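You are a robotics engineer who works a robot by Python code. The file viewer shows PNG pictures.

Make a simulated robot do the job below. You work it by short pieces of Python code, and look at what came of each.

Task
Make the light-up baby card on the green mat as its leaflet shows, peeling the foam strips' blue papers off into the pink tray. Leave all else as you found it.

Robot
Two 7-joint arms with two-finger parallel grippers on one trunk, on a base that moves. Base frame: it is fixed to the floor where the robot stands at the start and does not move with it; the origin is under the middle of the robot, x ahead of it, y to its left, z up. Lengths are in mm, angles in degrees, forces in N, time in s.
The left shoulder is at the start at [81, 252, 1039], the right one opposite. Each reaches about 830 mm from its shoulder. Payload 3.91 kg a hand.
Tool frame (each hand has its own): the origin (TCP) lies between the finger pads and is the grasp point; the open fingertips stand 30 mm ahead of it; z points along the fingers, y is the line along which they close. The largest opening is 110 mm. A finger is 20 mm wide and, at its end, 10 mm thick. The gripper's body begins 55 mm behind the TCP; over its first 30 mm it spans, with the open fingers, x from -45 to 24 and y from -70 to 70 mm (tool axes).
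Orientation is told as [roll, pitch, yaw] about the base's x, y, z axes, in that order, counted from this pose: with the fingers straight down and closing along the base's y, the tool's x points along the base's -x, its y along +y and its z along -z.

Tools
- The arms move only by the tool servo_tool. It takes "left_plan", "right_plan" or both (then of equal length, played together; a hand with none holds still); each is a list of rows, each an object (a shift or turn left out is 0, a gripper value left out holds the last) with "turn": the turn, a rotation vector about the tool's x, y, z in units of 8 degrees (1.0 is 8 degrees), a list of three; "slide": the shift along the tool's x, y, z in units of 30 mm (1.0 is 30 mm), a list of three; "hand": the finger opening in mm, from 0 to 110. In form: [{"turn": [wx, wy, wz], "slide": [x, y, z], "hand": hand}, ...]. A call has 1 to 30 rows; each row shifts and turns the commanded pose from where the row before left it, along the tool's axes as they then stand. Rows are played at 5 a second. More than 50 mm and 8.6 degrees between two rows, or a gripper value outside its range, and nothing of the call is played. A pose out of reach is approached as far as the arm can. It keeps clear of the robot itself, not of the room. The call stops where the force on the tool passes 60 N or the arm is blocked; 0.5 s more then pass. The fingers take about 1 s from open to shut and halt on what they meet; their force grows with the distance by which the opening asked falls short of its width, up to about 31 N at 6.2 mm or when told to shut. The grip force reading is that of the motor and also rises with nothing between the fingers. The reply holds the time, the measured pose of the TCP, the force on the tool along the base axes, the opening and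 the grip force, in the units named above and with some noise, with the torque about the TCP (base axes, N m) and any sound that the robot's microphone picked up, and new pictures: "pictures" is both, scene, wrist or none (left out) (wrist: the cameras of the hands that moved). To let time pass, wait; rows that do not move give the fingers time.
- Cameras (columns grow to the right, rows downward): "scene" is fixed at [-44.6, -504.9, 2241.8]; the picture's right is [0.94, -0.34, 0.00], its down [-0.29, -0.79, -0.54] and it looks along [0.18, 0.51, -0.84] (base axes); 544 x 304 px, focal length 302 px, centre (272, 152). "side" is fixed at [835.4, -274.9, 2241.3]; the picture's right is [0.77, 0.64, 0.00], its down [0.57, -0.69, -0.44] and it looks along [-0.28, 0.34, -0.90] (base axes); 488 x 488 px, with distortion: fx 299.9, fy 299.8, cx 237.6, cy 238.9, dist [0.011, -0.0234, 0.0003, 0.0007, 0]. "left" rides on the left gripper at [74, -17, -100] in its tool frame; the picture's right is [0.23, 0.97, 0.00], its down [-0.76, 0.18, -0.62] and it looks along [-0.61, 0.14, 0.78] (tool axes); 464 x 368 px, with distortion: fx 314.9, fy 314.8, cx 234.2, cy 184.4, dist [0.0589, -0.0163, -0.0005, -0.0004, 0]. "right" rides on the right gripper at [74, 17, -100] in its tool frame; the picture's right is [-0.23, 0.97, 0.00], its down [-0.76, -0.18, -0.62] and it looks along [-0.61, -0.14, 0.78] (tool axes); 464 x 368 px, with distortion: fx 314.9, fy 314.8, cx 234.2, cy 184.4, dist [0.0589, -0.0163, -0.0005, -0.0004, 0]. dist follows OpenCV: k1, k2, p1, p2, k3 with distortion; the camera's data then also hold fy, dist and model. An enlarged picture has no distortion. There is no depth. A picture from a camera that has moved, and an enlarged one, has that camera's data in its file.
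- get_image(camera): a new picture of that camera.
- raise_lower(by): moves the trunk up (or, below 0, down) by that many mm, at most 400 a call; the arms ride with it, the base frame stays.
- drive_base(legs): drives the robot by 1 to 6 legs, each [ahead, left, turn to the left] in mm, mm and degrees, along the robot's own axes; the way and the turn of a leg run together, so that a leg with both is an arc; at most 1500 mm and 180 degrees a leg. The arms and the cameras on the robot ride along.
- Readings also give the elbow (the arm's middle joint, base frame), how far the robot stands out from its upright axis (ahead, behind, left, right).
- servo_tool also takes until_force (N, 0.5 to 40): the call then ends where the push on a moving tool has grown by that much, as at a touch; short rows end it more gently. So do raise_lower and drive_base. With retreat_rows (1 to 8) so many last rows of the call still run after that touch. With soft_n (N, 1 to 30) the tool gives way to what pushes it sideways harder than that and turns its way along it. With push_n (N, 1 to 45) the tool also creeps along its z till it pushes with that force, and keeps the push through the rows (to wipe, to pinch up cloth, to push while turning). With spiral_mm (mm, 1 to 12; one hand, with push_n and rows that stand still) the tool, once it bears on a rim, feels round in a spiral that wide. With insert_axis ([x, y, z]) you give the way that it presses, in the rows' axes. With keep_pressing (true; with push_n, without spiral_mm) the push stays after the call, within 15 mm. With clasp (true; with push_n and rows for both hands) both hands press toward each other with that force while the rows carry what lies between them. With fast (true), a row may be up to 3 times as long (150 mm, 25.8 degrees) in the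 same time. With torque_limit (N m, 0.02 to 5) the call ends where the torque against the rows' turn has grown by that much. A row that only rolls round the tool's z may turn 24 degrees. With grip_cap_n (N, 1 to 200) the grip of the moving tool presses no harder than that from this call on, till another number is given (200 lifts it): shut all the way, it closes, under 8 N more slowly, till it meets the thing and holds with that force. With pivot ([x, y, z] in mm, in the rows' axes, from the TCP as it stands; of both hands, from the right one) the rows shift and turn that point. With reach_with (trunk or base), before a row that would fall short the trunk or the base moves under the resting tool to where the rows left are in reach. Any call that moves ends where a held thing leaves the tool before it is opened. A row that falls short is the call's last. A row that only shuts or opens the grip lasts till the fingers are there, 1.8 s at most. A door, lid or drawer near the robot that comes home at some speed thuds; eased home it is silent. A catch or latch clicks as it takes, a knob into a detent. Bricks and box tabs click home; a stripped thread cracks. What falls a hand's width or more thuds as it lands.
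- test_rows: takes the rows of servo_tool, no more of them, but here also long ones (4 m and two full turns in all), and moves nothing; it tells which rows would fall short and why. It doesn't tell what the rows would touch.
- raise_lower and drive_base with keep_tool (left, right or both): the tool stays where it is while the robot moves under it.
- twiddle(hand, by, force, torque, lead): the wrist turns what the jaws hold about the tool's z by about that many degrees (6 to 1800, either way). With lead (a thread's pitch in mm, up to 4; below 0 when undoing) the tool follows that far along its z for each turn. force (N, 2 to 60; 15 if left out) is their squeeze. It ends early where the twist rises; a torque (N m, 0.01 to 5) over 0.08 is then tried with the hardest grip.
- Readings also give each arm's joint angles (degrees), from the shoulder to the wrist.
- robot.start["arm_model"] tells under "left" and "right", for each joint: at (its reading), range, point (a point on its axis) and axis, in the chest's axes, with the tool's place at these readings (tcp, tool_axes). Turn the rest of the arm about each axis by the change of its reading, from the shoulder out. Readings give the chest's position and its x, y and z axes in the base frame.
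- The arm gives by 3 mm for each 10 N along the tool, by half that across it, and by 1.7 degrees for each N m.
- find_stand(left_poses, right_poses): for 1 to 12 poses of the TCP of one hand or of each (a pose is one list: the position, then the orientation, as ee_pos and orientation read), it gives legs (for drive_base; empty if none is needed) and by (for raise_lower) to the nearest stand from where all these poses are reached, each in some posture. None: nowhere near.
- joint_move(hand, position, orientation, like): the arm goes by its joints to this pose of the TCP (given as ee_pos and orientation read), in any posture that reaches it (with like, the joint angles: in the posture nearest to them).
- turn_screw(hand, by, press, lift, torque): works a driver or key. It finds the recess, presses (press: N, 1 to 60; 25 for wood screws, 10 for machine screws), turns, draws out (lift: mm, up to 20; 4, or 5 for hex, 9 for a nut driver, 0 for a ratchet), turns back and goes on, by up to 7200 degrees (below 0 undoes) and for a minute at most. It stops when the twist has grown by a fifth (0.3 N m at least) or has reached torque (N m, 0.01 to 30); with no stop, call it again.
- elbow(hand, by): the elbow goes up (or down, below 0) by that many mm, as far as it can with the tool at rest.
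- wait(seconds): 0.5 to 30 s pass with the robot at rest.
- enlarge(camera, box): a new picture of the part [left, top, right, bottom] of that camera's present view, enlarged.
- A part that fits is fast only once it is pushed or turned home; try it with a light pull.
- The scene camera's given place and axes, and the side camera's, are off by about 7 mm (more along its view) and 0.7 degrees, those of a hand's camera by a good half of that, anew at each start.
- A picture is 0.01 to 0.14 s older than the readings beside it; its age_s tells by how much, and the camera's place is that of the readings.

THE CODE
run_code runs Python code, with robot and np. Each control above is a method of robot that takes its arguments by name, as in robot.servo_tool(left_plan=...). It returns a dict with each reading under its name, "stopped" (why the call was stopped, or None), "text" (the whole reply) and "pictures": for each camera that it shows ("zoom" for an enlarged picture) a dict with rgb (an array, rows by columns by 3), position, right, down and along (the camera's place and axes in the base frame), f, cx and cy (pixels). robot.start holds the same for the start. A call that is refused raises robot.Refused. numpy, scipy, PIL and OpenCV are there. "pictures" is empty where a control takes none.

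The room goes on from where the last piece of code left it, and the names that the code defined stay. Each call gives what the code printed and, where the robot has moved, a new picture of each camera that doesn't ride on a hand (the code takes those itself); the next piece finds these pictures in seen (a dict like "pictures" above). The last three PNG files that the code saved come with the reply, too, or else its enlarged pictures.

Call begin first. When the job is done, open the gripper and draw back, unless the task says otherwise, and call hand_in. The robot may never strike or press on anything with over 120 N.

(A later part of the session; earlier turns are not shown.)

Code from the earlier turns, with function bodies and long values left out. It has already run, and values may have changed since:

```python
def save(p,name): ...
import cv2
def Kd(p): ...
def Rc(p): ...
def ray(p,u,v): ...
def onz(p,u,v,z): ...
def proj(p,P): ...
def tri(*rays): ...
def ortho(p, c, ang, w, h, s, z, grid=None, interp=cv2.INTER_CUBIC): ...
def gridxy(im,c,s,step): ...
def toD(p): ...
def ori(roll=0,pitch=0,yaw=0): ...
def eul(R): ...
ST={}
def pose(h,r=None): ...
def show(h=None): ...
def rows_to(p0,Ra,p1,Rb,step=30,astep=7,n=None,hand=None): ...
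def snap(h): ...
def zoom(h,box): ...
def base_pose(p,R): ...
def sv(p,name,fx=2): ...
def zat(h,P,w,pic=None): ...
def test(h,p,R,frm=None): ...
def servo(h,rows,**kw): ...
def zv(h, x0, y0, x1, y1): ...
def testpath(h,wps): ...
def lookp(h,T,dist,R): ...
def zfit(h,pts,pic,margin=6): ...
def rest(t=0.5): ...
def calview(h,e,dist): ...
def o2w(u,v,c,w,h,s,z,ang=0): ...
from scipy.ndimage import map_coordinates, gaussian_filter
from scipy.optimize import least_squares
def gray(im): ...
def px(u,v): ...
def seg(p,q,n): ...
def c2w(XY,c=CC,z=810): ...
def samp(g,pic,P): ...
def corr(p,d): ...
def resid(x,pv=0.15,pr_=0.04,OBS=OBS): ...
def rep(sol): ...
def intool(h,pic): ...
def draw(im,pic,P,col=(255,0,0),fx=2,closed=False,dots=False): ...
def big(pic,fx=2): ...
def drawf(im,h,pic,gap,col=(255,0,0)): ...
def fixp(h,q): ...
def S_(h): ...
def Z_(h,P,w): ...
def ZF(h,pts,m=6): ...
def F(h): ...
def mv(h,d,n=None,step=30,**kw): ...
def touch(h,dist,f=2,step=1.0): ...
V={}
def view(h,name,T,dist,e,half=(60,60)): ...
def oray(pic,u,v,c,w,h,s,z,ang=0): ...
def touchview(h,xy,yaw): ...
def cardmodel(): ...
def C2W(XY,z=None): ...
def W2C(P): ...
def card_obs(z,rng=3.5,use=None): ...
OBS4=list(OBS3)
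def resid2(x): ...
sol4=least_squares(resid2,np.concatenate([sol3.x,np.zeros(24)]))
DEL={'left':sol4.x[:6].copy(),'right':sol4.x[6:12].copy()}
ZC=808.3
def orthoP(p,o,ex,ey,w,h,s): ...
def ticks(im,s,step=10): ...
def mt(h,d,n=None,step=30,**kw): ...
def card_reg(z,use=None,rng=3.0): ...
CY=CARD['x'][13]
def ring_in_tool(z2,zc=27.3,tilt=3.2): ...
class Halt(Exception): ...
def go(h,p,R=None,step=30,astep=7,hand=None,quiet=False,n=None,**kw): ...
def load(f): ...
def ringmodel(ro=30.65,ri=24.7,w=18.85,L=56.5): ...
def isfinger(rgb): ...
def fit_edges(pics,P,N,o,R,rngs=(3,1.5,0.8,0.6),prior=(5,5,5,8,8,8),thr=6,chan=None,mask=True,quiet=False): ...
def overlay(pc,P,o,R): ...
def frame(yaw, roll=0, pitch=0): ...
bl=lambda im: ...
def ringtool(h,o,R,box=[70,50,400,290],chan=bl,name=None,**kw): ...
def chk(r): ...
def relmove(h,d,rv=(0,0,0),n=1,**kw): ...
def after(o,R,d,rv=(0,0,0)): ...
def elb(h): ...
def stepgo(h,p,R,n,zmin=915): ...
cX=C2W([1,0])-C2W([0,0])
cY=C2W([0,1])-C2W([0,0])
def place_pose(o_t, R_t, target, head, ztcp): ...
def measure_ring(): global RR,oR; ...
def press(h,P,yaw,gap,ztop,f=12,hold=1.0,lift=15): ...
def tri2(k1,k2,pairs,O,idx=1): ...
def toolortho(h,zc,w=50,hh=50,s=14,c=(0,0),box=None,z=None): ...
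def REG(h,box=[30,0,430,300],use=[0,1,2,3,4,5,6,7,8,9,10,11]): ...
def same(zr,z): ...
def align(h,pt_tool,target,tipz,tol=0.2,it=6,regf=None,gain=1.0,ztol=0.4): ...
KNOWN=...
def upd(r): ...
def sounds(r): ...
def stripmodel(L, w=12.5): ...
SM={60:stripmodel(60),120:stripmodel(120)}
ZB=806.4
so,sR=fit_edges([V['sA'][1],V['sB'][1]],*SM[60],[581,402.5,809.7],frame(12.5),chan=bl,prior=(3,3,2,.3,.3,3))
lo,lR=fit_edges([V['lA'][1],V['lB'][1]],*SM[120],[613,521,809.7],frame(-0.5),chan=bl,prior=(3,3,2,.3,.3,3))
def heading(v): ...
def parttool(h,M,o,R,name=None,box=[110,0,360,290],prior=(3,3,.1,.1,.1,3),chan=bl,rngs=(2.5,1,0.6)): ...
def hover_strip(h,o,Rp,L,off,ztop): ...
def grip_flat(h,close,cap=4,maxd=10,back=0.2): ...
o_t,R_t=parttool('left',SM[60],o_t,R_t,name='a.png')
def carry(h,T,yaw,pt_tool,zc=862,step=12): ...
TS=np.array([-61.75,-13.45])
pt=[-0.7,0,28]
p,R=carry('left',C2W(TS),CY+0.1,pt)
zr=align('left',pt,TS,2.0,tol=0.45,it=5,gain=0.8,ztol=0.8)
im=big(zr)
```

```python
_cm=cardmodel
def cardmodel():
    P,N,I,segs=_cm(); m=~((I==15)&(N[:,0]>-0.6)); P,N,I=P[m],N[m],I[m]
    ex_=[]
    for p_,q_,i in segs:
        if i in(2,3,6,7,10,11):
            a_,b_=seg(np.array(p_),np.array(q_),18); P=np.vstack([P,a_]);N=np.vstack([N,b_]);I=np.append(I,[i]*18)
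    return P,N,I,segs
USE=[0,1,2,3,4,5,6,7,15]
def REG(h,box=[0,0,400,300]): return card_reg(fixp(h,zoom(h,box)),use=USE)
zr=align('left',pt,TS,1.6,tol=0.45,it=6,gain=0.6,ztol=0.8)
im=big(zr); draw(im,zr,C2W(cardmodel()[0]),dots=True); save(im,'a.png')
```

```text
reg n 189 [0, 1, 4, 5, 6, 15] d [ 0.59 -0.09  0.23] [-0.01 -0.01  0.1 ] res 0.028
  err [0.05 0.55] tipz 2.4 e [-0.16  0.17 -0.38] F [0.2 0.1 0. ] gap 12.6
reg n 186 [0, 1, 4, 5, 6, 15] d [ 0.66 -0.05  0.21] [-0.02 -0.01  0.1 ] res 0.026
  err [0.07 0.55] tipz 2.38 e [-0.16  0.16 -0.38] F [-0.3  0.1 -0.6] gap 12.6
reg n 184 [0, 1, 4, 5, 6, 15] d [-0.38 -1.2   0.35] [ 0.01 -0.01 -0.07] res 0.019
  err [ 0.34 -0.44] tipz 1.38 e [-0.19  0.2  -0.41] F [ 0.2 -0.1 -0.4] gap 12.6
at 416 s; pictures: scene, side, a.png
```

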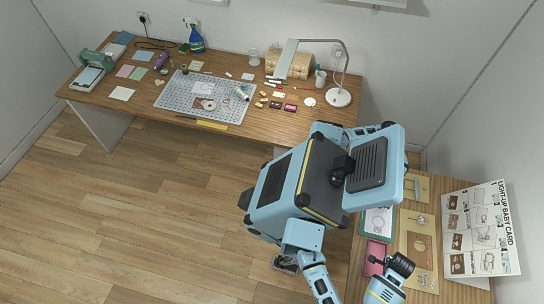

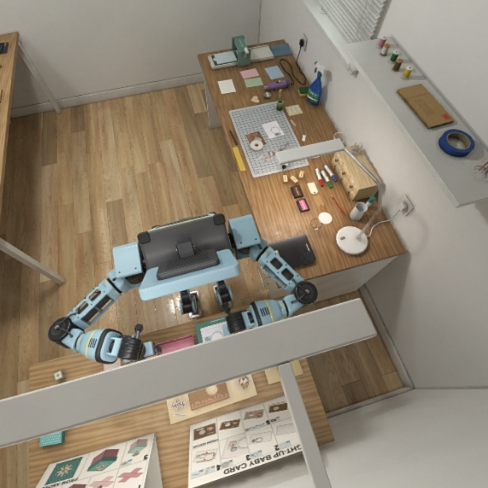

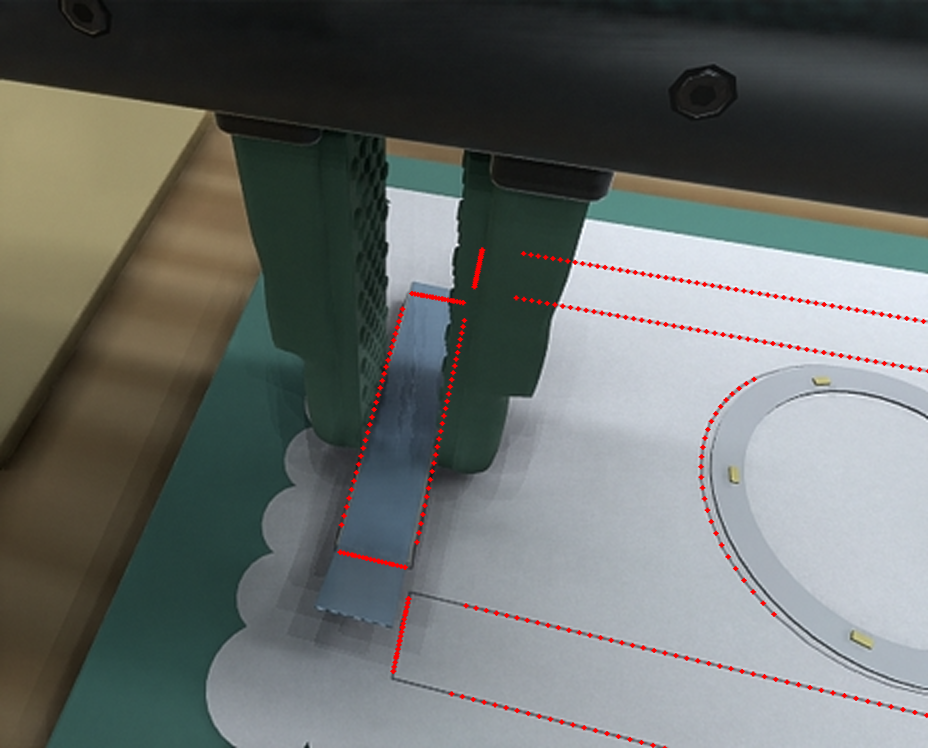

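```python
def setdown(h,pt,target,opn,maxd=4,regf=None):
    r=mv(h,[0,0,-maxd],n=8,until_force=2); rest(0.5)
    zr=(regf or REG)(h); print('down err',(W2C(zr['p']+zr['R']@np.array(pt,float))-target).round(2),'tipz',(zr['p'][2]-30-ZC).round(2),r['stopped'] is not None)
    servo(h,[{'hand':opn},{'hand':opn}]); mv(h,[0,0,18],n=3)
setdown('left',pt,TS,17)
for y in(8,-10,-28): press('left',C2W([-61.75,y]),CY,3,ZC+3.3,f=14,lift=8)
mv('left',[0,0,30]); servo('left',[{'hand':80}]); rest(0.5); zr=REG('left')
save(ticks(ortho(zr,C2W([-45,-15]),CY,80,110,7,ZC+3.3),7),'a.png')
```

```text
reg n 181 [0, 1, 4, 5, 6, 15] d [-0.48  0.16  0.87] [ 0.02  0.01 -0.02] res 0.024
down err [-0.01 -0.49] tipz -0.05 True
press at [-60.2   7.8] touch z 3.8 tip z 2.5 F [0.2 1.6 8.8] []
press at [-60.8 -10.8] touch z 3.3 tip z 2.8 F [-1.4  2.  13.8] []
press at [-62.3 -28.7] touch z 2.7 tip z 2.2 F [-0.4  1.2  9.2] []
reg n 208 [0, 1, 2, 4, 5, 6, 15] d [-0.43  0.24 -0.35] [ 0.03  0.09 -0.06] res 0.031
at 440 s; pictures: scene, side, a.png
```

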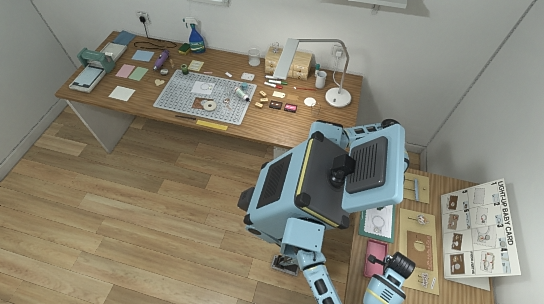

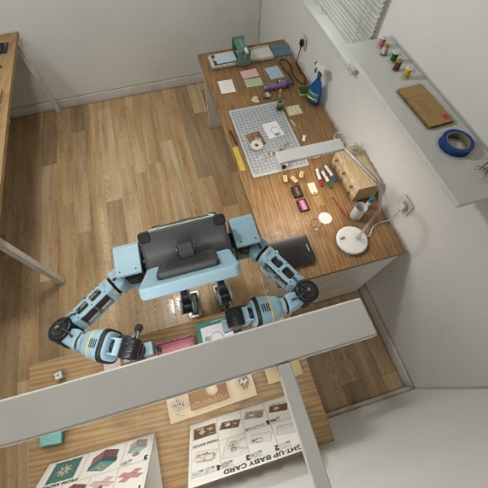

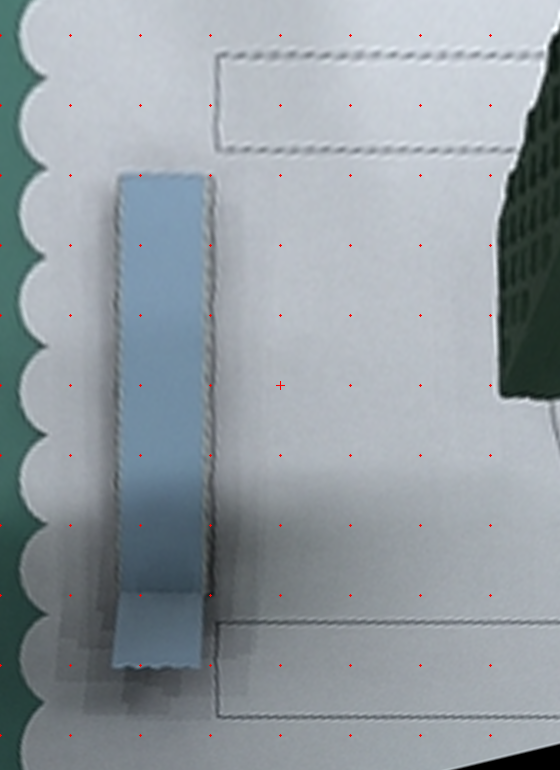

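```python
mv('left',[0,0,10])
lR=frame(heading(lR[:,1]))
o_t,R_t=hover_strip('left',lo,lR,120,11,ZB+3.1)
```

```text
left p [624.  520.1 843.9] e [-0.2 -0.1 -0.5] F [-0.1 -0.7  0.3] gap 19.6 gf 0.0 q [113.2, 72.4, -79.7, 126.3, -92.2, 92.1, -126.8] stop None
fit n [96] res 0.043 v [-0.42  0.    0.01 -0.    0.    0.14]
in tool [12.66  1.07 34.66] yaw 0.12
at 445 s; pictures: scene, side, a.png
```

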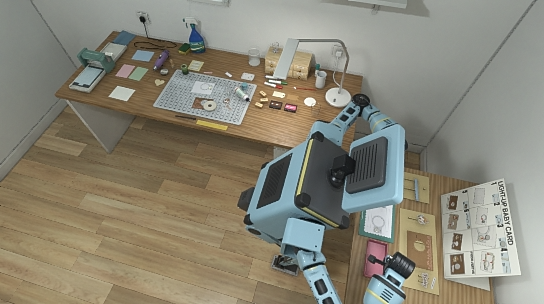

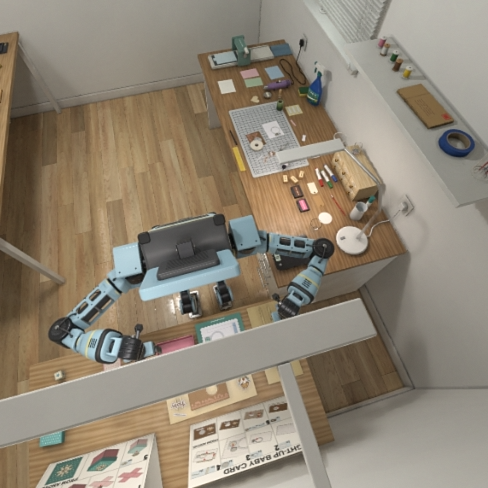

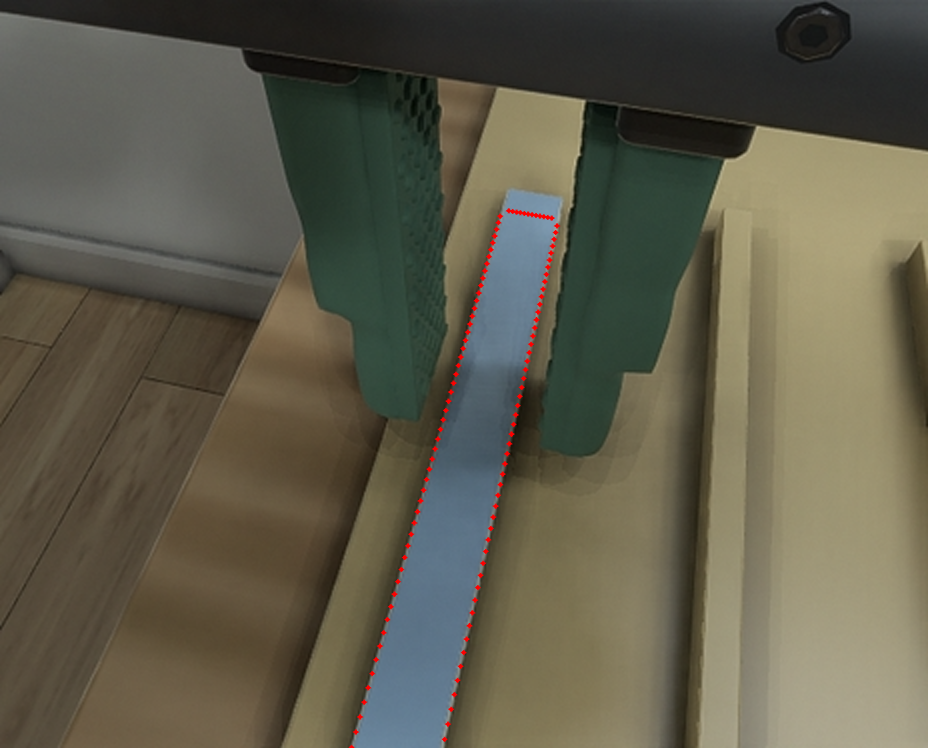

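```python
o_t[0]-=6; o_t,R_t=parttool('left',SM[120],o_t,R_t)
d=[o_t[0]-11,o_t[1],0]; mt('left',d); o_t=o_t-d
grip_flat('left',6); o_t[2]=26.9
o_t,R_t=parttool('left',SM[120],o_t,R_t); 
im0,q=toolortho('left',26.9,30,130,6,c=(0,0))
chk(mv('left',[0,0,8],n=3)); rest(1); show('left')
o_t,R_t=parttool('left',SM[120],o_t,R_t,name='a.png')
im,q=toolortho('left',26.9,30,130,6,c=(0,0)); save(np.hstack([im0,im]),'b.png')
```

```text
fit n [113] res 0.04 v [-0.    0.59 -0.   -0.01 -0.   -0.01]
in tool [ 6.07  1.07 34.67] yaw 0.11
touch z 805.4
left p [628.8 520.5 835.5] e [-0.1 -0.1 -0.3] F [ 0.2  0.3 -0.2] gap 12.4 gf 4.4 q [112.3, 71.9, -80.0, 125.3, -93.3, 91.3, -127.3] stop None
fit n [65] res 0.042 v [-0.04  1.1   0.04 -0.01  0.01  0.03]
in tool [ 9.9   0.04 26.86] yaw 0.14
left p [629.6 520.  842.9] e [-0.1 -0.1 -0.3] F [-0.5 -1.  -0.8] gap 12.4 gf 5.6 q [113.0, 71.9, -79.3, 125.4, -92.3, 92.3, -127.2] stop None
fit n [57] res 0.046 v [ 0.06  0.    0.06 -0.02  0.01 -0.06]
in tool [ 9.89 -0.01 26.81] yaw 0.08
at 454 s; pictures: scene, side, a.png, b.png
```

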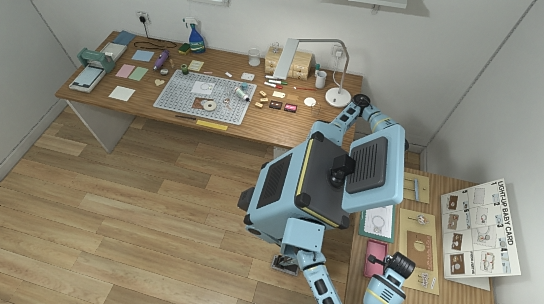

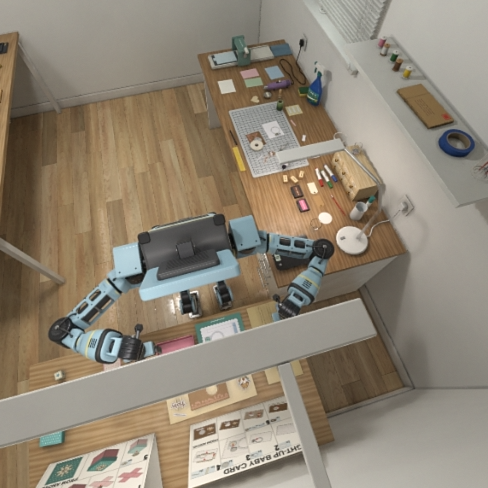

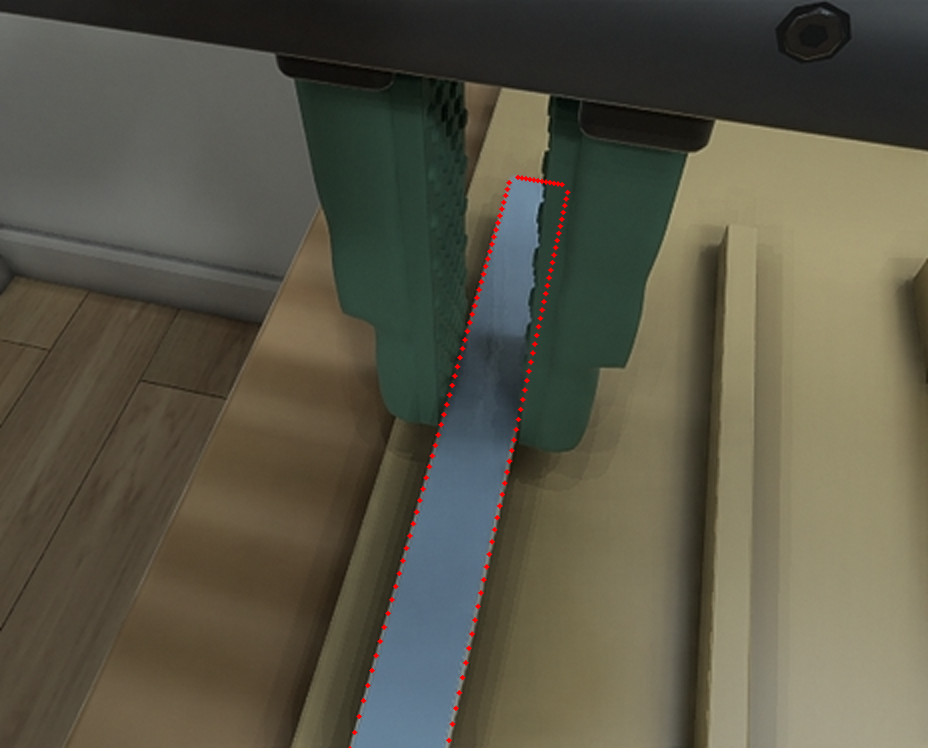

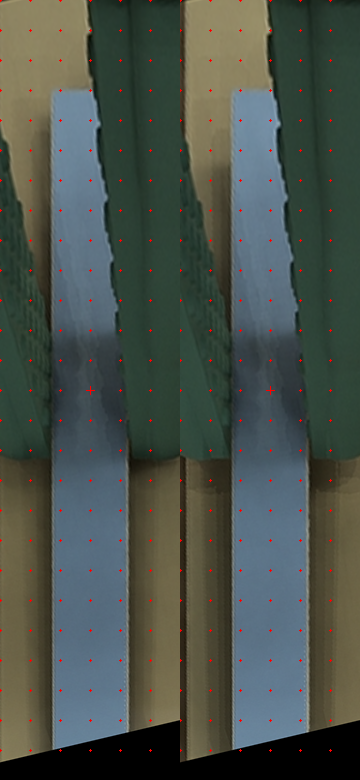

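```python
Vv=sol4.x[32:].reshape(-1,6); cs=[]
s_=6; cc=np.array([0,-13.])
def ortC(q,c,w,h,s,z): return orthoP(q,C2W(c,z),cX,cY,w,h,s)
for (h,q,_,_),v in list(zip(OBS4,Vv))[:15]:
    qq=corr(q,DEL[h]+v); im=ortC(qq,cc,200,150,s_,ZC).astype(np.float32)
    valid=cv2.erode((im.sum(2)>5).astype(np.uint8),np.ones((9,9)))>0
    w=im[...,0]/(im[...,1]+5); w[~valid]=np.nan; cs.append(w)
Wm=np.nanmedian(np.array(cs),0); Wm=np.nan_to_num(Wm,nan=0.6)
lo_,hi_=np.nanmedian(Wm[20:50,300:900]),np.nanmedian(Wm[400:500,300:500]); print(lo_,hi_)
U=cv2.resize(Wm.astype(np.float32),None,fx=3,fy=3,interpolation=cv2.INTER_CUBIC)
m=(U>(lo_*0.35+hi_*0.65)).astype(np.uint8); m=cv2.morphologyEx(m,cv2.MORPH_OPEN,np.ones((5,5)))
ct=max(cv2.findContours(m,cv2.RETR_EXTERNAL,cv2.CHAIN_APPROX_NONE)[0],key=cv2.contourArea)[:,0].astype(float)
ct=(ct+.5)/3-.5; XY=np.stack([(ct[:,0]-600)/s_,-(ct[:,1]-450)/s_],1)+cc
from scipy.ndimage import gaussian_filter1d
XY=gaussian_filter1d(XY,4,axis=0,mode='wrap'); Tn=np.roll(XY,-8,0)-np.roll(XY,8,0); Tn/=np.linalg.norm(Tn,axis=1)[:,None]; Nn=np.stack([Tn[:,1],-Tn[:,0]],1)
if ((XY-cc)*Nn).sum(1).mean()<0: Nn=-Nn
curv=np.linalg.norm(np.roll(Nn,-14,0)-np.roll(Nn,14,0),axis=1); keep=np.where(curv<0.4)[0][::20]
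EP,EN=XY[keep],Nn[keep]; print(len(EP),XY.min(0),XY.max(0))
im=np.repeat(np.clip(Wm*220,0,255).astype(np.uint8)[...,None],3,2).copy()
for p_ in EP: cv2.circle(im,(int(round((p_[0]-cc[0])*s_+600)),int(round(450-(p_[1]-cc[1])*s_))),2,(255,0,0),-1)
save(im,'a.png')
```

```text
0.6754967 1.006536
491 [-83.03421016 -76.91126226] [94.9954145  49.94444444]
at 454 s; pictures: a.png
```

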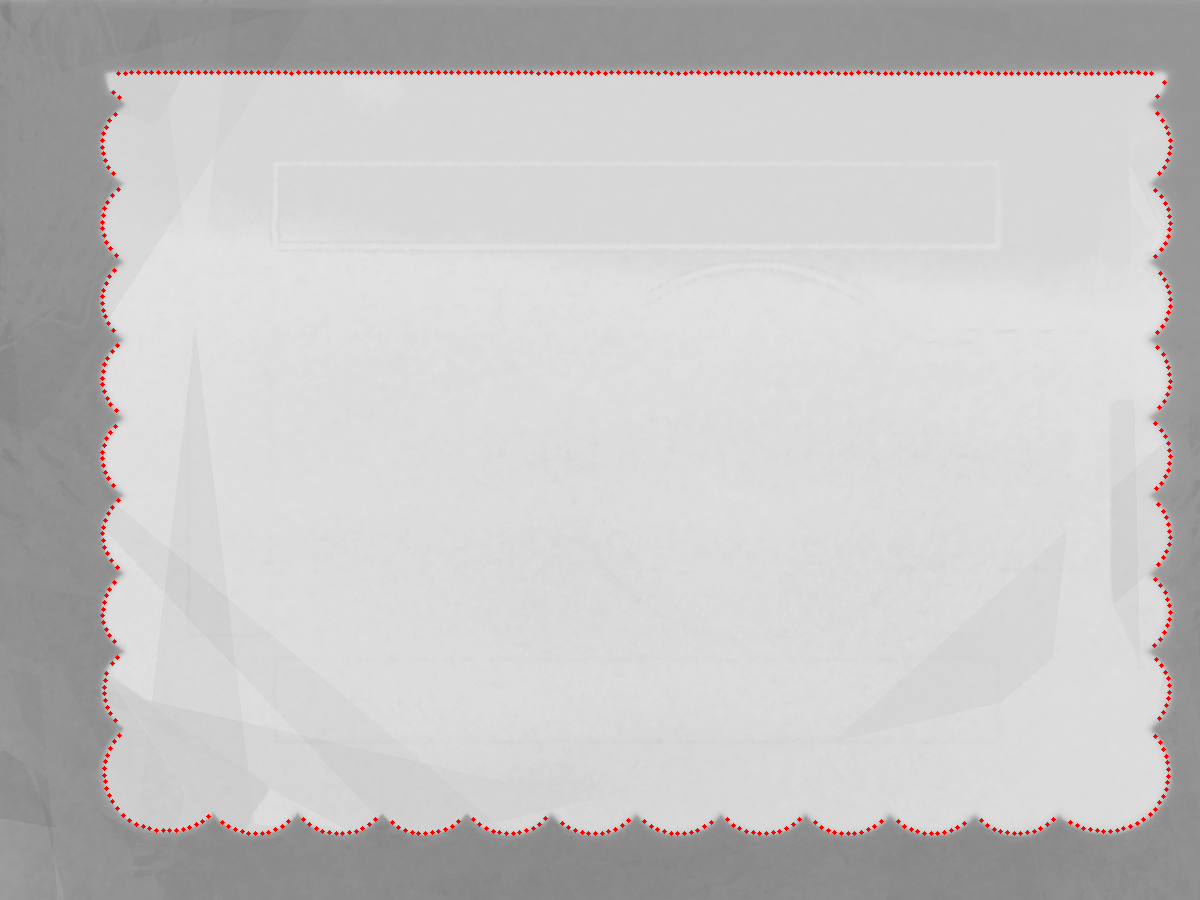

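```python
def edge_reg(z,quiet=True):
    im=z['rgb'].astype(np.float32); ch=[gaussian_filter(im[...,i],0.5) for i in range(3)]; v=np.zeros(6)
    for rg in(2.5,1.2,0.8):
        q=corr(z,v); t=np.arange(-rg,rg+.01,.05); W=C2W(EP[:,None]+EN[:,None]*t[None,:,None]); pr=np.stack([samp(c,q,W) for c in ch],-1)
        ok=~np.isnan(pr).any((1,2)); pr=np.nan_to_num(pr); i_,o_=pr[:,0],pr[:,-1]
        ok&=(abs(i_[:,0]/(i_[:,1]+1)-1)<0.13)&(abs(i_[:,2]/(i_[:,1]+1)-1)<0.16)&(o_[:,1]/(o_[:,0]+1)>1.15)&(o_[:,1]>0.42*i_[:,1])&(o_[:,2]>o_[:,0]*1.05)
        g=-np.gradient(gaussian_filter(pr[...,0],(0,2)),axis=1); j=g.argmax(1); ok&=(j>2)&(j<len(t)-3)
        uv=proj(q,W[np.arange(len(EP)),j])[ok]; xn=np.stack([(uv[:,0]-z['cx'])/z['f'],(uv[:,1]-z['cy'])/z['f'],np.ones(len(uv))],1); P,N=EP[ok],EN[ok]
        def f(u):
            q=corr(z,u[:6]); r=xn@Rc(q); W=q['position']+r*((ZC-q['position'][2])/r[:,2])[:,None]
            return np.concatenate([(((W2C(W)-P)*N).sum(1)-u[6])/0.2,u/np.array([.6,.6,.6,.08,.08,.08,.15])*1.5])
        s=least_squares(f,np.append(v,0),loss='soft_l1'); v=s.x[:6]
    q=corr(z,v); t=intool(z['h'],{}); Rt=Rc(q).T@Rc(t); q['R']=Rt; q['p']=q['position']-Rt@t['position']
    print('ereg n',ok.sum(),'nx',(abs(N[:,0])>.5).sum(),'d',(q['p']-z['p']).round(2),s.x[3:].round(2),'res',(np.median(abs(s.fun))*.2).round(3)); return q
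def REG(h,box=[0,0,464,330]): return edge_reg(fixp(h,zoom(h,box)))
TS=np.array([6.0,27.9]); pt=[10.8,0,28]
p,R=carry('left',C2W(TS),90+CY-0.1,pt,zc=866)
go('left',[p[0],p[1],ZC+30+7],R,step=7); rest(0.5)
a=card_reg(fixp('left',zoom('left',[60,0,420,290])),use=[4,5,6,7,15]); b=REG('left'); print(a['p'],b['p'],eul(a['R']),eul(b['R']))
o_t,R_t=parttool('left',SM[120],o_t,R_t)
im=big(b); draw(im,b,C2W(cardmodel()[0]),dots=True); draw(im,b,C2W(EP),dots=True); save(im,'a.png')
```

```text
left p [660.7 243.6 843.6] e [ 0.   0.1 89.3] F [-0.6 -0.5  0.1] gap 12.4 gf 4.7 q [115.5, 23.4, -82.4, 109.4, -95.4, 96.5, -5.4] stop None
reg n 133 [4, 5, 6, 15] d [-1.01 -0.03  0.68] [-0.02  0.04  0.01] res 0.014
ereg n 189 nx 71 d [-1.06  0.16  0.78] [ 0.02  0.02 -0.05 -0.03] res 0.077
[660.00830552 243.66066796 845.35447799] [659.95231666 243.85045541 845.44868319] [ 0.01211926  0.08984933 89.33984328] [-0.04566362  0.12022165 89.37614017]
fit n [73] res 0.062 v [ 0.22 -0.   -0.08  0.02 -0.01 -0.14]
in tool [ 9.9  -0.23 26.89] yaw -0.06
at 462 s; pictures: scene, side, a.png
```

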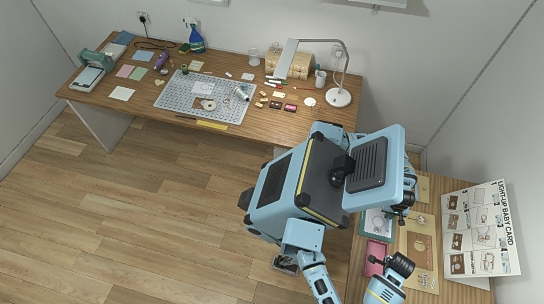

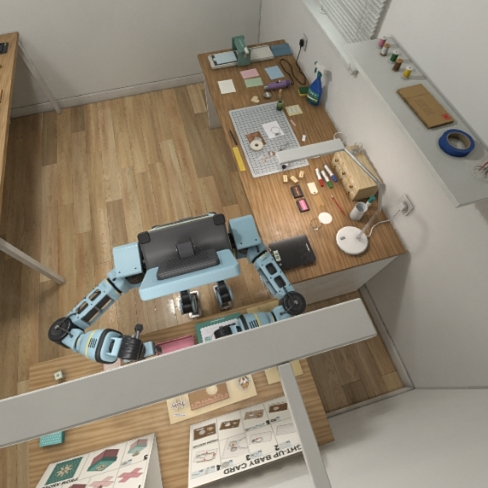

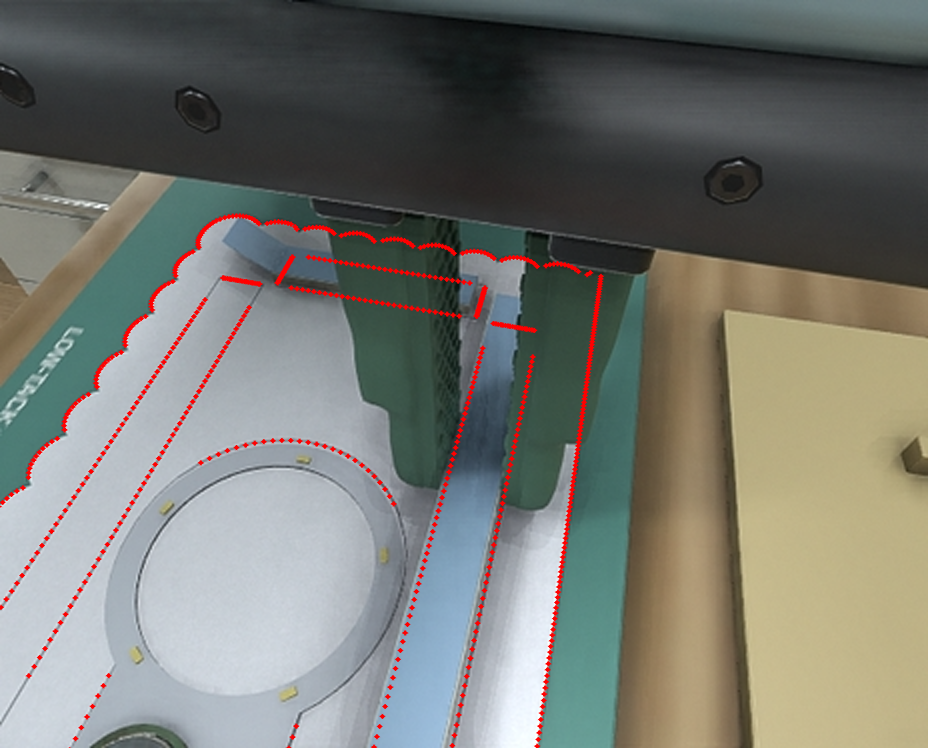

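```python
relmove('left',[0,0,0],[0,0,-0.25])
zr=align('left',pt,TS,2.2,tol=0.55,it=6,gain=0.65,ztol=0.9)
setdown('left',pt,TS,16.5,maxd=5)
for x in(-42,-10,22,52): press('left',C2W([x,27.9]),90+CY,3,ZC+3.3,f=14,lift=8)
servo('left',[{'hand':100}]); go('left',C2W([6,25])+[0,0,95],ori(0,0,0)); rest(0.5); zr=REG('left')
save(ticks(ortC(same(zr,ZF('left',C2W([[-70,5],[85,5],[-70,50],[85,50]]))),[5,22],170,60,6,ZC+3.3),6),'a.png')
```

```text
ereg n 190 nx 72 d [-1.06  0.16  0.73] [ 0.04  0.02 -0.06 -0.04] res 0.083
  err [-1.24  0.02] tipz 7.21 e [-0.06  0.13 89.39] F [-0.1 -1.1  0.5] gap 12.4
ereg n 181 nx 67 d [ 0.04 -0.01  0.79] [ 0.03  0.03 -0.14 -0.01] res 0.079
  err [-0.16  0.26] tipz 2.11 e [ 0.02  0.14 89.36] F [0.7 0.2 0.4] gap 12.4
ereg n 177 nx 64 d [-0.54 -0.45  0.19] [ 0.13 -0.01 -0.11 -0.04] res 0.077
down err [-0.18  0.3 ] tipz -0.02 True
press at [-44.3  27.3] touch z 2.5 tip z 2.8 F [-0.5  0.4  8.6] []
press at [-9.9 27.4] touch z 3.4 tip z 3.0 F [-0.   0.6  8.9] []
press at [21.8 29.1] touch z 3.9 tip z 3.4 F [-0.4 -0.3  8.7] []
press at [52.  27.8] touch z 3.2 tip z 2.8 F [-0.3  0.4  8.6] []
left p [657.4 232.  902.9] e [-0.2  0.  -0. ] F [0.3 0.1 0.4] gap 100.4 gf 0.1 q [123.0, 21.1, -81.2, 107.6, -87.5, 98.4, -93.2] stop None
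ereg n 255 nx 112 d [ 0.08 -0.92  0.08] [-0.03 -0.02  0.   -0.02] res 0.076
at 497 s; pictures: scene, side, a.png
```

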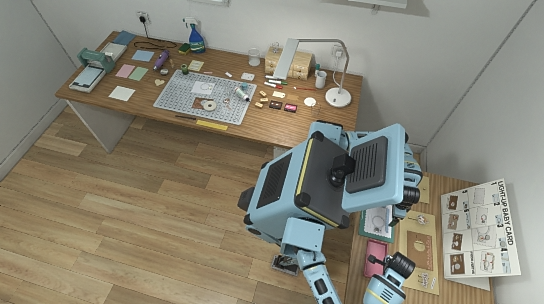

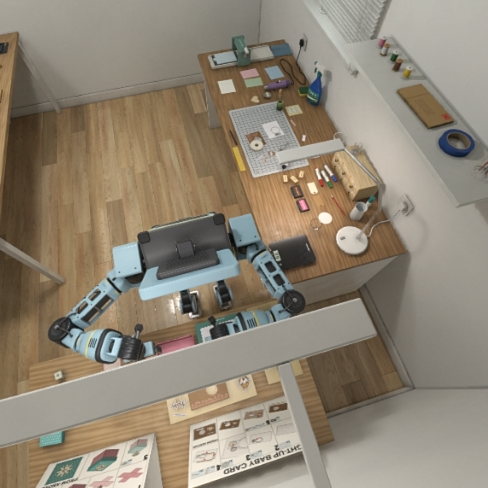

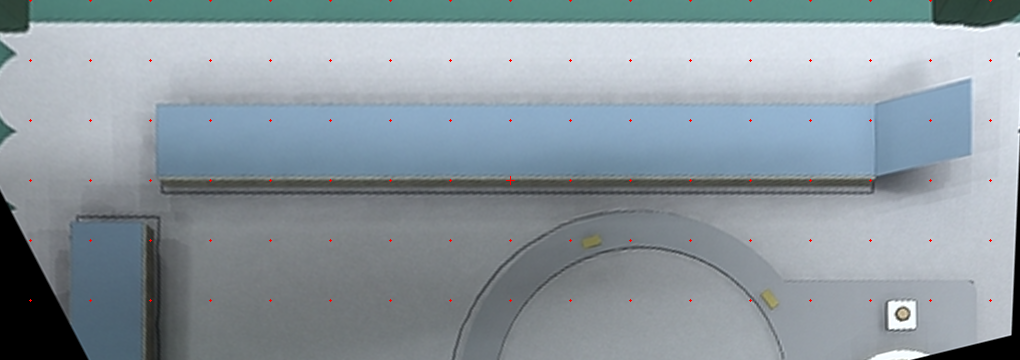

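```python
go('left',[760,400,890],ori(0,0,80),quiet=True)
o_t,R_t=hover_strip('left',np.array([796.8,440,817.4]),frame(92.3),120,11,817.4)
```

```text
left p [795.2 451.1 850.7] e [-0.1  0.  92.2] F [-0.1  0.4 -0.1] gap 56.5 gf 0.2 q [119.6, 42.7, -82.4, 87.5, -93.4, 94.5, -43.2] stop None
fit n [112] res 0.027 v [-0.94  0.21  0.03  0.    0.    0.36]
in tool [11.41  0.36 33.93] yaw 0.45
at 504 s; pictures: scene, side, a.png
```

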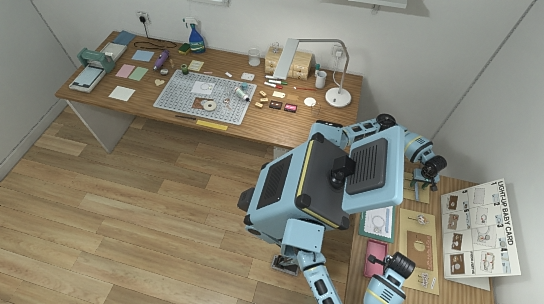

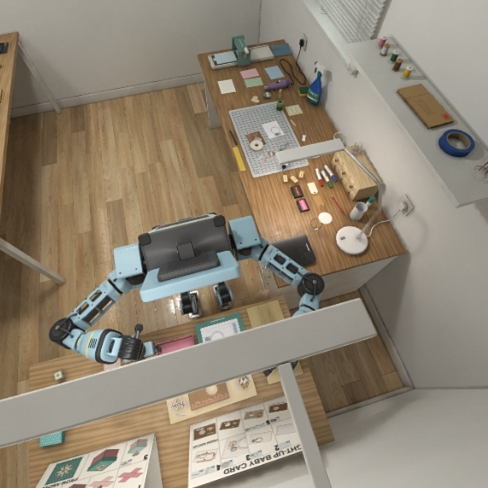

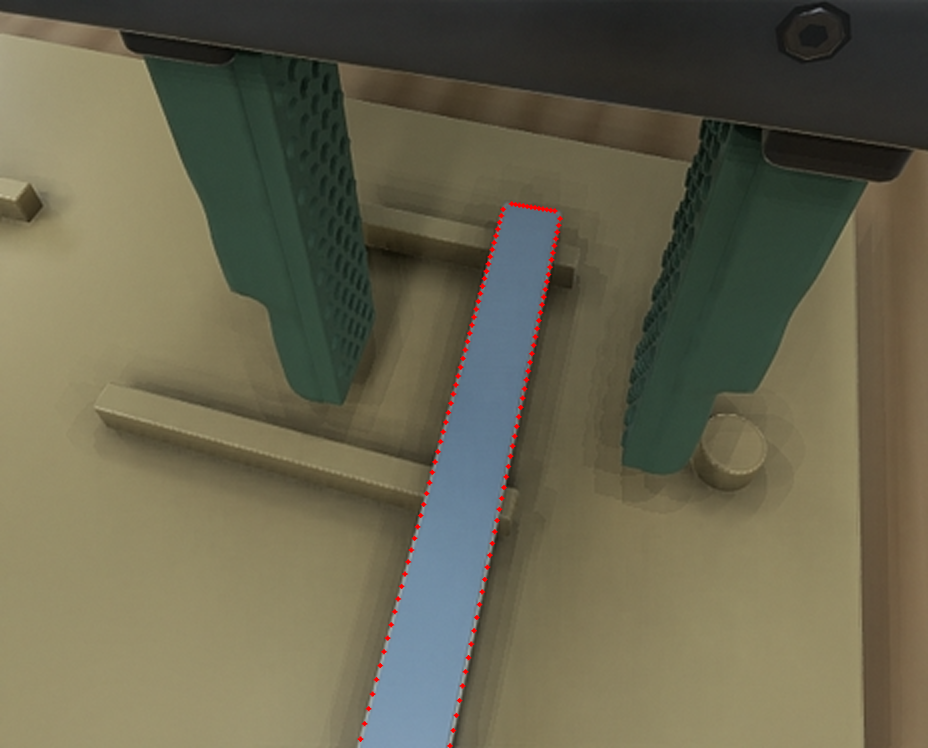

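```python
def sethand(h,g,cap=200):
    for i in range(3):
        servo(h,[{'hand':g}],grip_cap_n=cap)
        if abs(ST[h+'_finger_gap']-g)<1.2: break
sethand('left',20); show('left')
relmove('left',[o_t[0]-11,o_t[1],0],[0,0,-0.4])
p,_=pose('left'); r=mv('left',[0,0,843.6-p[2]],n=10,until_force=1.5); print(r['stopped']); rest(0.5); show('left')
s=S_('left'); print(s['p']); o_t=np.array([11,0,s['p'][2]-817.4]); o_t,R_t=parttool('left',SM[120],o_t,R_t); x_pre=o_t[0]
servo('left',[{'hand':6},{'hand':6}],grip_cap_n=4); rest(0.6); show('left')
o_t,R_t=parttool('left',SM[120],o_t,R_t)
chk(mv('left',[0,0,8],n=3)); rest(1); show('left')
o_t,R_t=parttool('left',SM[120],o_t,R_t,name='a.png')
```

```text
left p [795.2 451.2 850.7] e [-0.1  0.  92.2] F [ 0.2 -0.2  0.6] gap 20.4 gf 0.1 q [119.6, 42.7, -82.4, 87.4, -93.4, 94.5, -43.3] stop None
None
left p [795.6 451.5 844.9] e [-0.1  0.  92.2] F [ 0.4 -0.1  0.3] gap 20.4 gf 0.0 q [119.0, 42.7, -82.6, 87.6, -93.8, 93.8, -43.2] stop None
[795.27474679 451.79058814 844.70890991]
fit n [109] res 0.012 v [ 0.21 -0.04  0.01  0.01  0.    0.04]
in tool [11.04 -0.21 27.3 ] yaw 0.49
left p [795.7 451.4 845. ] e [-0.1 -0.1 92.6] F [ 0.1  0.1 -0.4] gap 12.0 gf 11.4 q [119.0, 42.7, -82.6, 87.6, -93.8, 93.8, -42.8] stop None
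fit n [59] res 0.059 v [-0.46  0.63 -0.05  0.03 -0.01 -0.53]
in tool [10.41  0.25 27.35] yaw -0.04
left p [794.9 451.  852.1] e [-0.1 -0.1 92.6] F [ 0.7 -0.3  0.6] gap 12.0 gf 10.9 q [119.6, 42.7, -82.2, 87.6, -93.4, 94.7, -42.8] stop None
fit n [64] res 0.056 v [ 0.01  0.03 -0.04  0.03 -0.01 -0.  ]
in tool [10.38  0.25 27.39] yaw -0.04
at 513 s; pictures: scene, side, a.png
```

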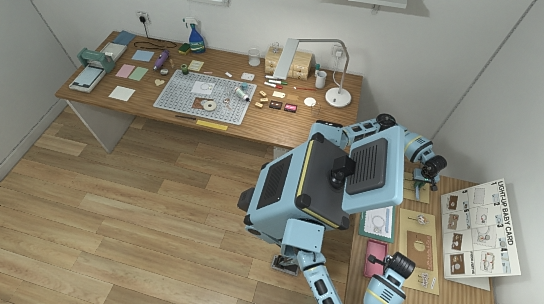

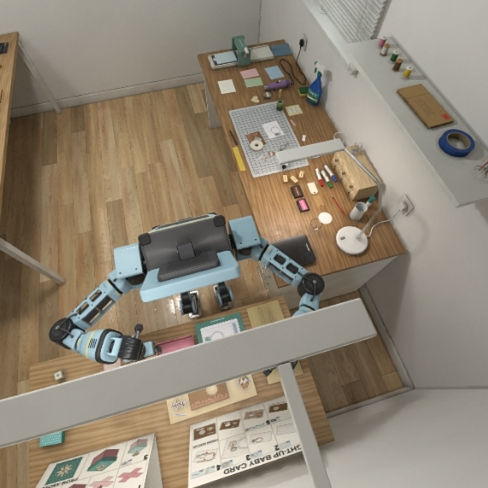

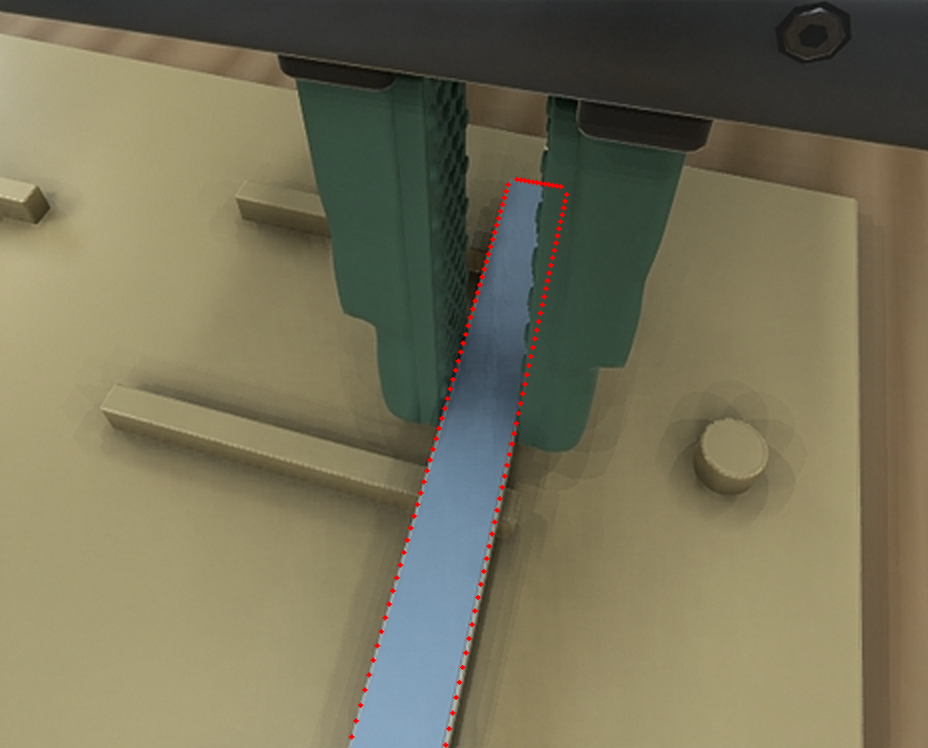

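```python
chk(mv('left',[0,0,-7.3],n=4)); rest(0.5); show('left')
servo('left',[{'hand':17},{'hand':17}]); mv('left',[0,0,-1.3]); rest(0.5); show('left')
s=S_('left'); o_t[2]=s['p'][2]-817.4; o_t,R_t=parttool('left',SM[120],o_t,R_t); x_pre=o_t[0]
servo('left',[{'hand':9},{'hand':9}],grip_cap_n=3); rest(0.6); show('left')
chk(mv('left',[0,0,8],n=3)); rest(1); show('left')
o_t,R_t=parttool('left',SM[120],o_t,R_t,name='a.png')
```

```text
left p [795.1 451.3 845.7] e [-0.1 -0.1 92.6] F [-0.3  0.3  0.5] gap 12.0 gf 11.7 q [119.0, 42.7, -82.4, 87.6, -93.8, 94.0, -42.8] stop None
left p [795.9 450.  844.1] e [-0.1 -0.1 92.6] F [-0.   0.7  0.3] gap 16.9 gf 0.2 q [118.8, 42.7, -82.5, 87.6, -93.9, 93.9, -42.8] stop None
fit n [75] res 0.024 v [ 0.28 -0.72  0.02  0.    0.    0.11]
in tool [11.1  -0.03 26.66] yaw 0.06
left p [795.9 450.  844.2] e [-0.1 -0.1 92.6] F [-0.1  0.   0.1] gap 12.5 gf 4.3 q [118.9, 42.7, -82.5, 87.6, -93.9, 93.9, -42.8] stop None
left p [795.2 451.4 851.5] e [-0.1 -0.1 92.6] F [-0.6 -0.9  1. ] gap 12.5 gf 3.9 q [119.5, 42.7, -82.1, 87.6, -93.4, 94.7, -42.8] stop None
fit n [64] res 0.041 v [-0.17  0.42  0.04 -0.01  0.01 -0.03]
in tool [10.68  0.13 26.62] yaw 0.04
at 520 s; pictures: scene, side, a.png
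```

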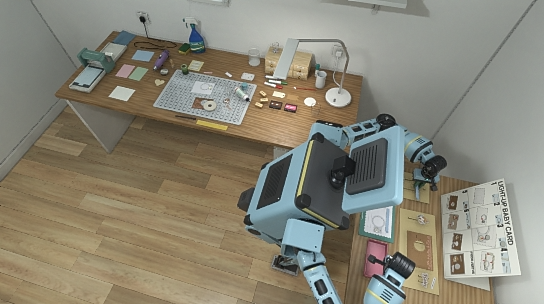

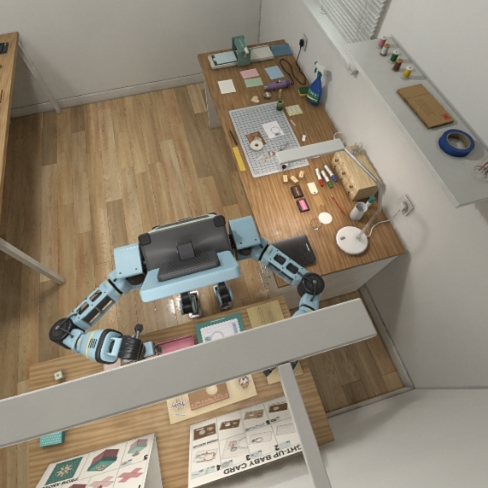

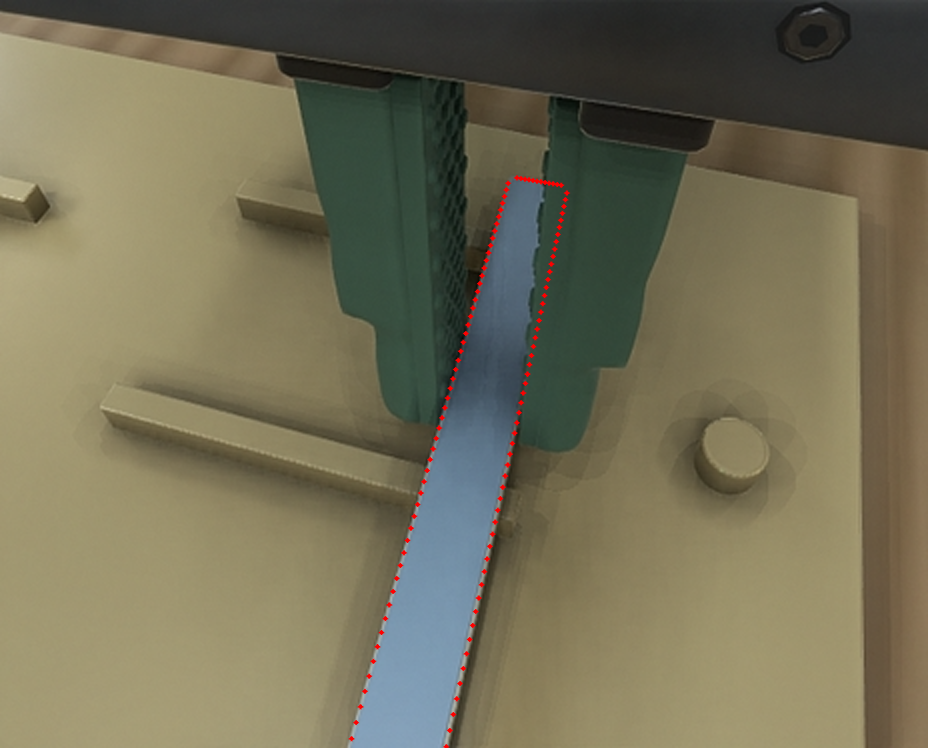

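```python
TS=np.array([6.2,-54.7]); pt=[10.9,0,28]
p,R=carry('left',C2W(TS+[2.5,0]),90+CY,pt,zc=866)
go('left',[p[0],p[1],ZC+30+16],R,step=7)
zr=align('left',pt,TS+[2,0],6,tol=1.0,it=2,gain=0.8,ztol=2)
dy=90+CY-eul(zr['R'])[2]; print(dy)
if abs(dy)>0.15: relmove('left',[0,0,0],[0,0,-dy])
zr=align('left',pt,TS,2.2,tol=0.55,it=6,gain=0.65,ztol=0.9)
o_t,R_t=parttool('left',SM[120],o_t,R_t)
im=big(zr); draw(im,zr,C2W(cardmodel()[0]),dots=True); draw(im,zr,C2W(EP),dots=True); save(im,'a.png')
```

```text
left p [579.4 240.9 855.7] e [ 0.   0.  89.8] F [-0.2  0.8  0.6] gap 12.5 gf 4.0 q [119.2, 23.3, -83.9, 124.5, -91.0, 96.0, 10.7] stop None
ereg n 192 nx 84 d [-0.42 -0.35 -0.07] [ 0.08  0.04 -0.13 -0.04] res 0.094
  err [0.83 2.05] tipz 17.12 e [-0.08  0.01 89.81] F [0.5 0.6 0.5] gap 12.5
ereg n 157 nx 83 d [0.12 0.05 0.35] [ 0.06 -0.04 -0.06 -0.08] res 0.081
  err [ 0.07 -0.01] tipz 5.88 e [-0.08 -0.05 89.82] F [-0.7 -0.1  0. ] gap 12.5
-0.1862038279499103
ereg n 158 nx 83 d [ 0.51 -0.23  0.32] [ 0.06 -0.08 -0.05 -0.05] res 0.095
  err [ 2.1 -0.1] tipz 5.95 e [-0.04 -0.04 89.31] F [0.4 0.  0. ] gap 12.5
ereg n 147 nx 81 d [ 0.55 -0.29 -0.27] [ 0.03 -0.01 -0.14  0.02] res 0.089
  err [0.86 0.58] tipz 2.09 e [-0.13  0.04 89.31] F [0.2 0.  0.3] gap 12.5
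ereg n 145 nx 82 d [ 0.81  0.05 -0.51] [ 0.11 -0.04 -0.02 -0.02] res 0.081
  err [-0.09  0.35] tipz 2.1 e [-0.08  0.07 89.33] F [-1.  -0.1  0.1] gap 12.5
fit n [72] res 0.027 v [-0.42  4.25 -4.25  0.   -0.   -0.14]
in tool [ 6.42  0.56 30.86] yaw -0.1
at 531 s; pictures: scene, side, a.png
```

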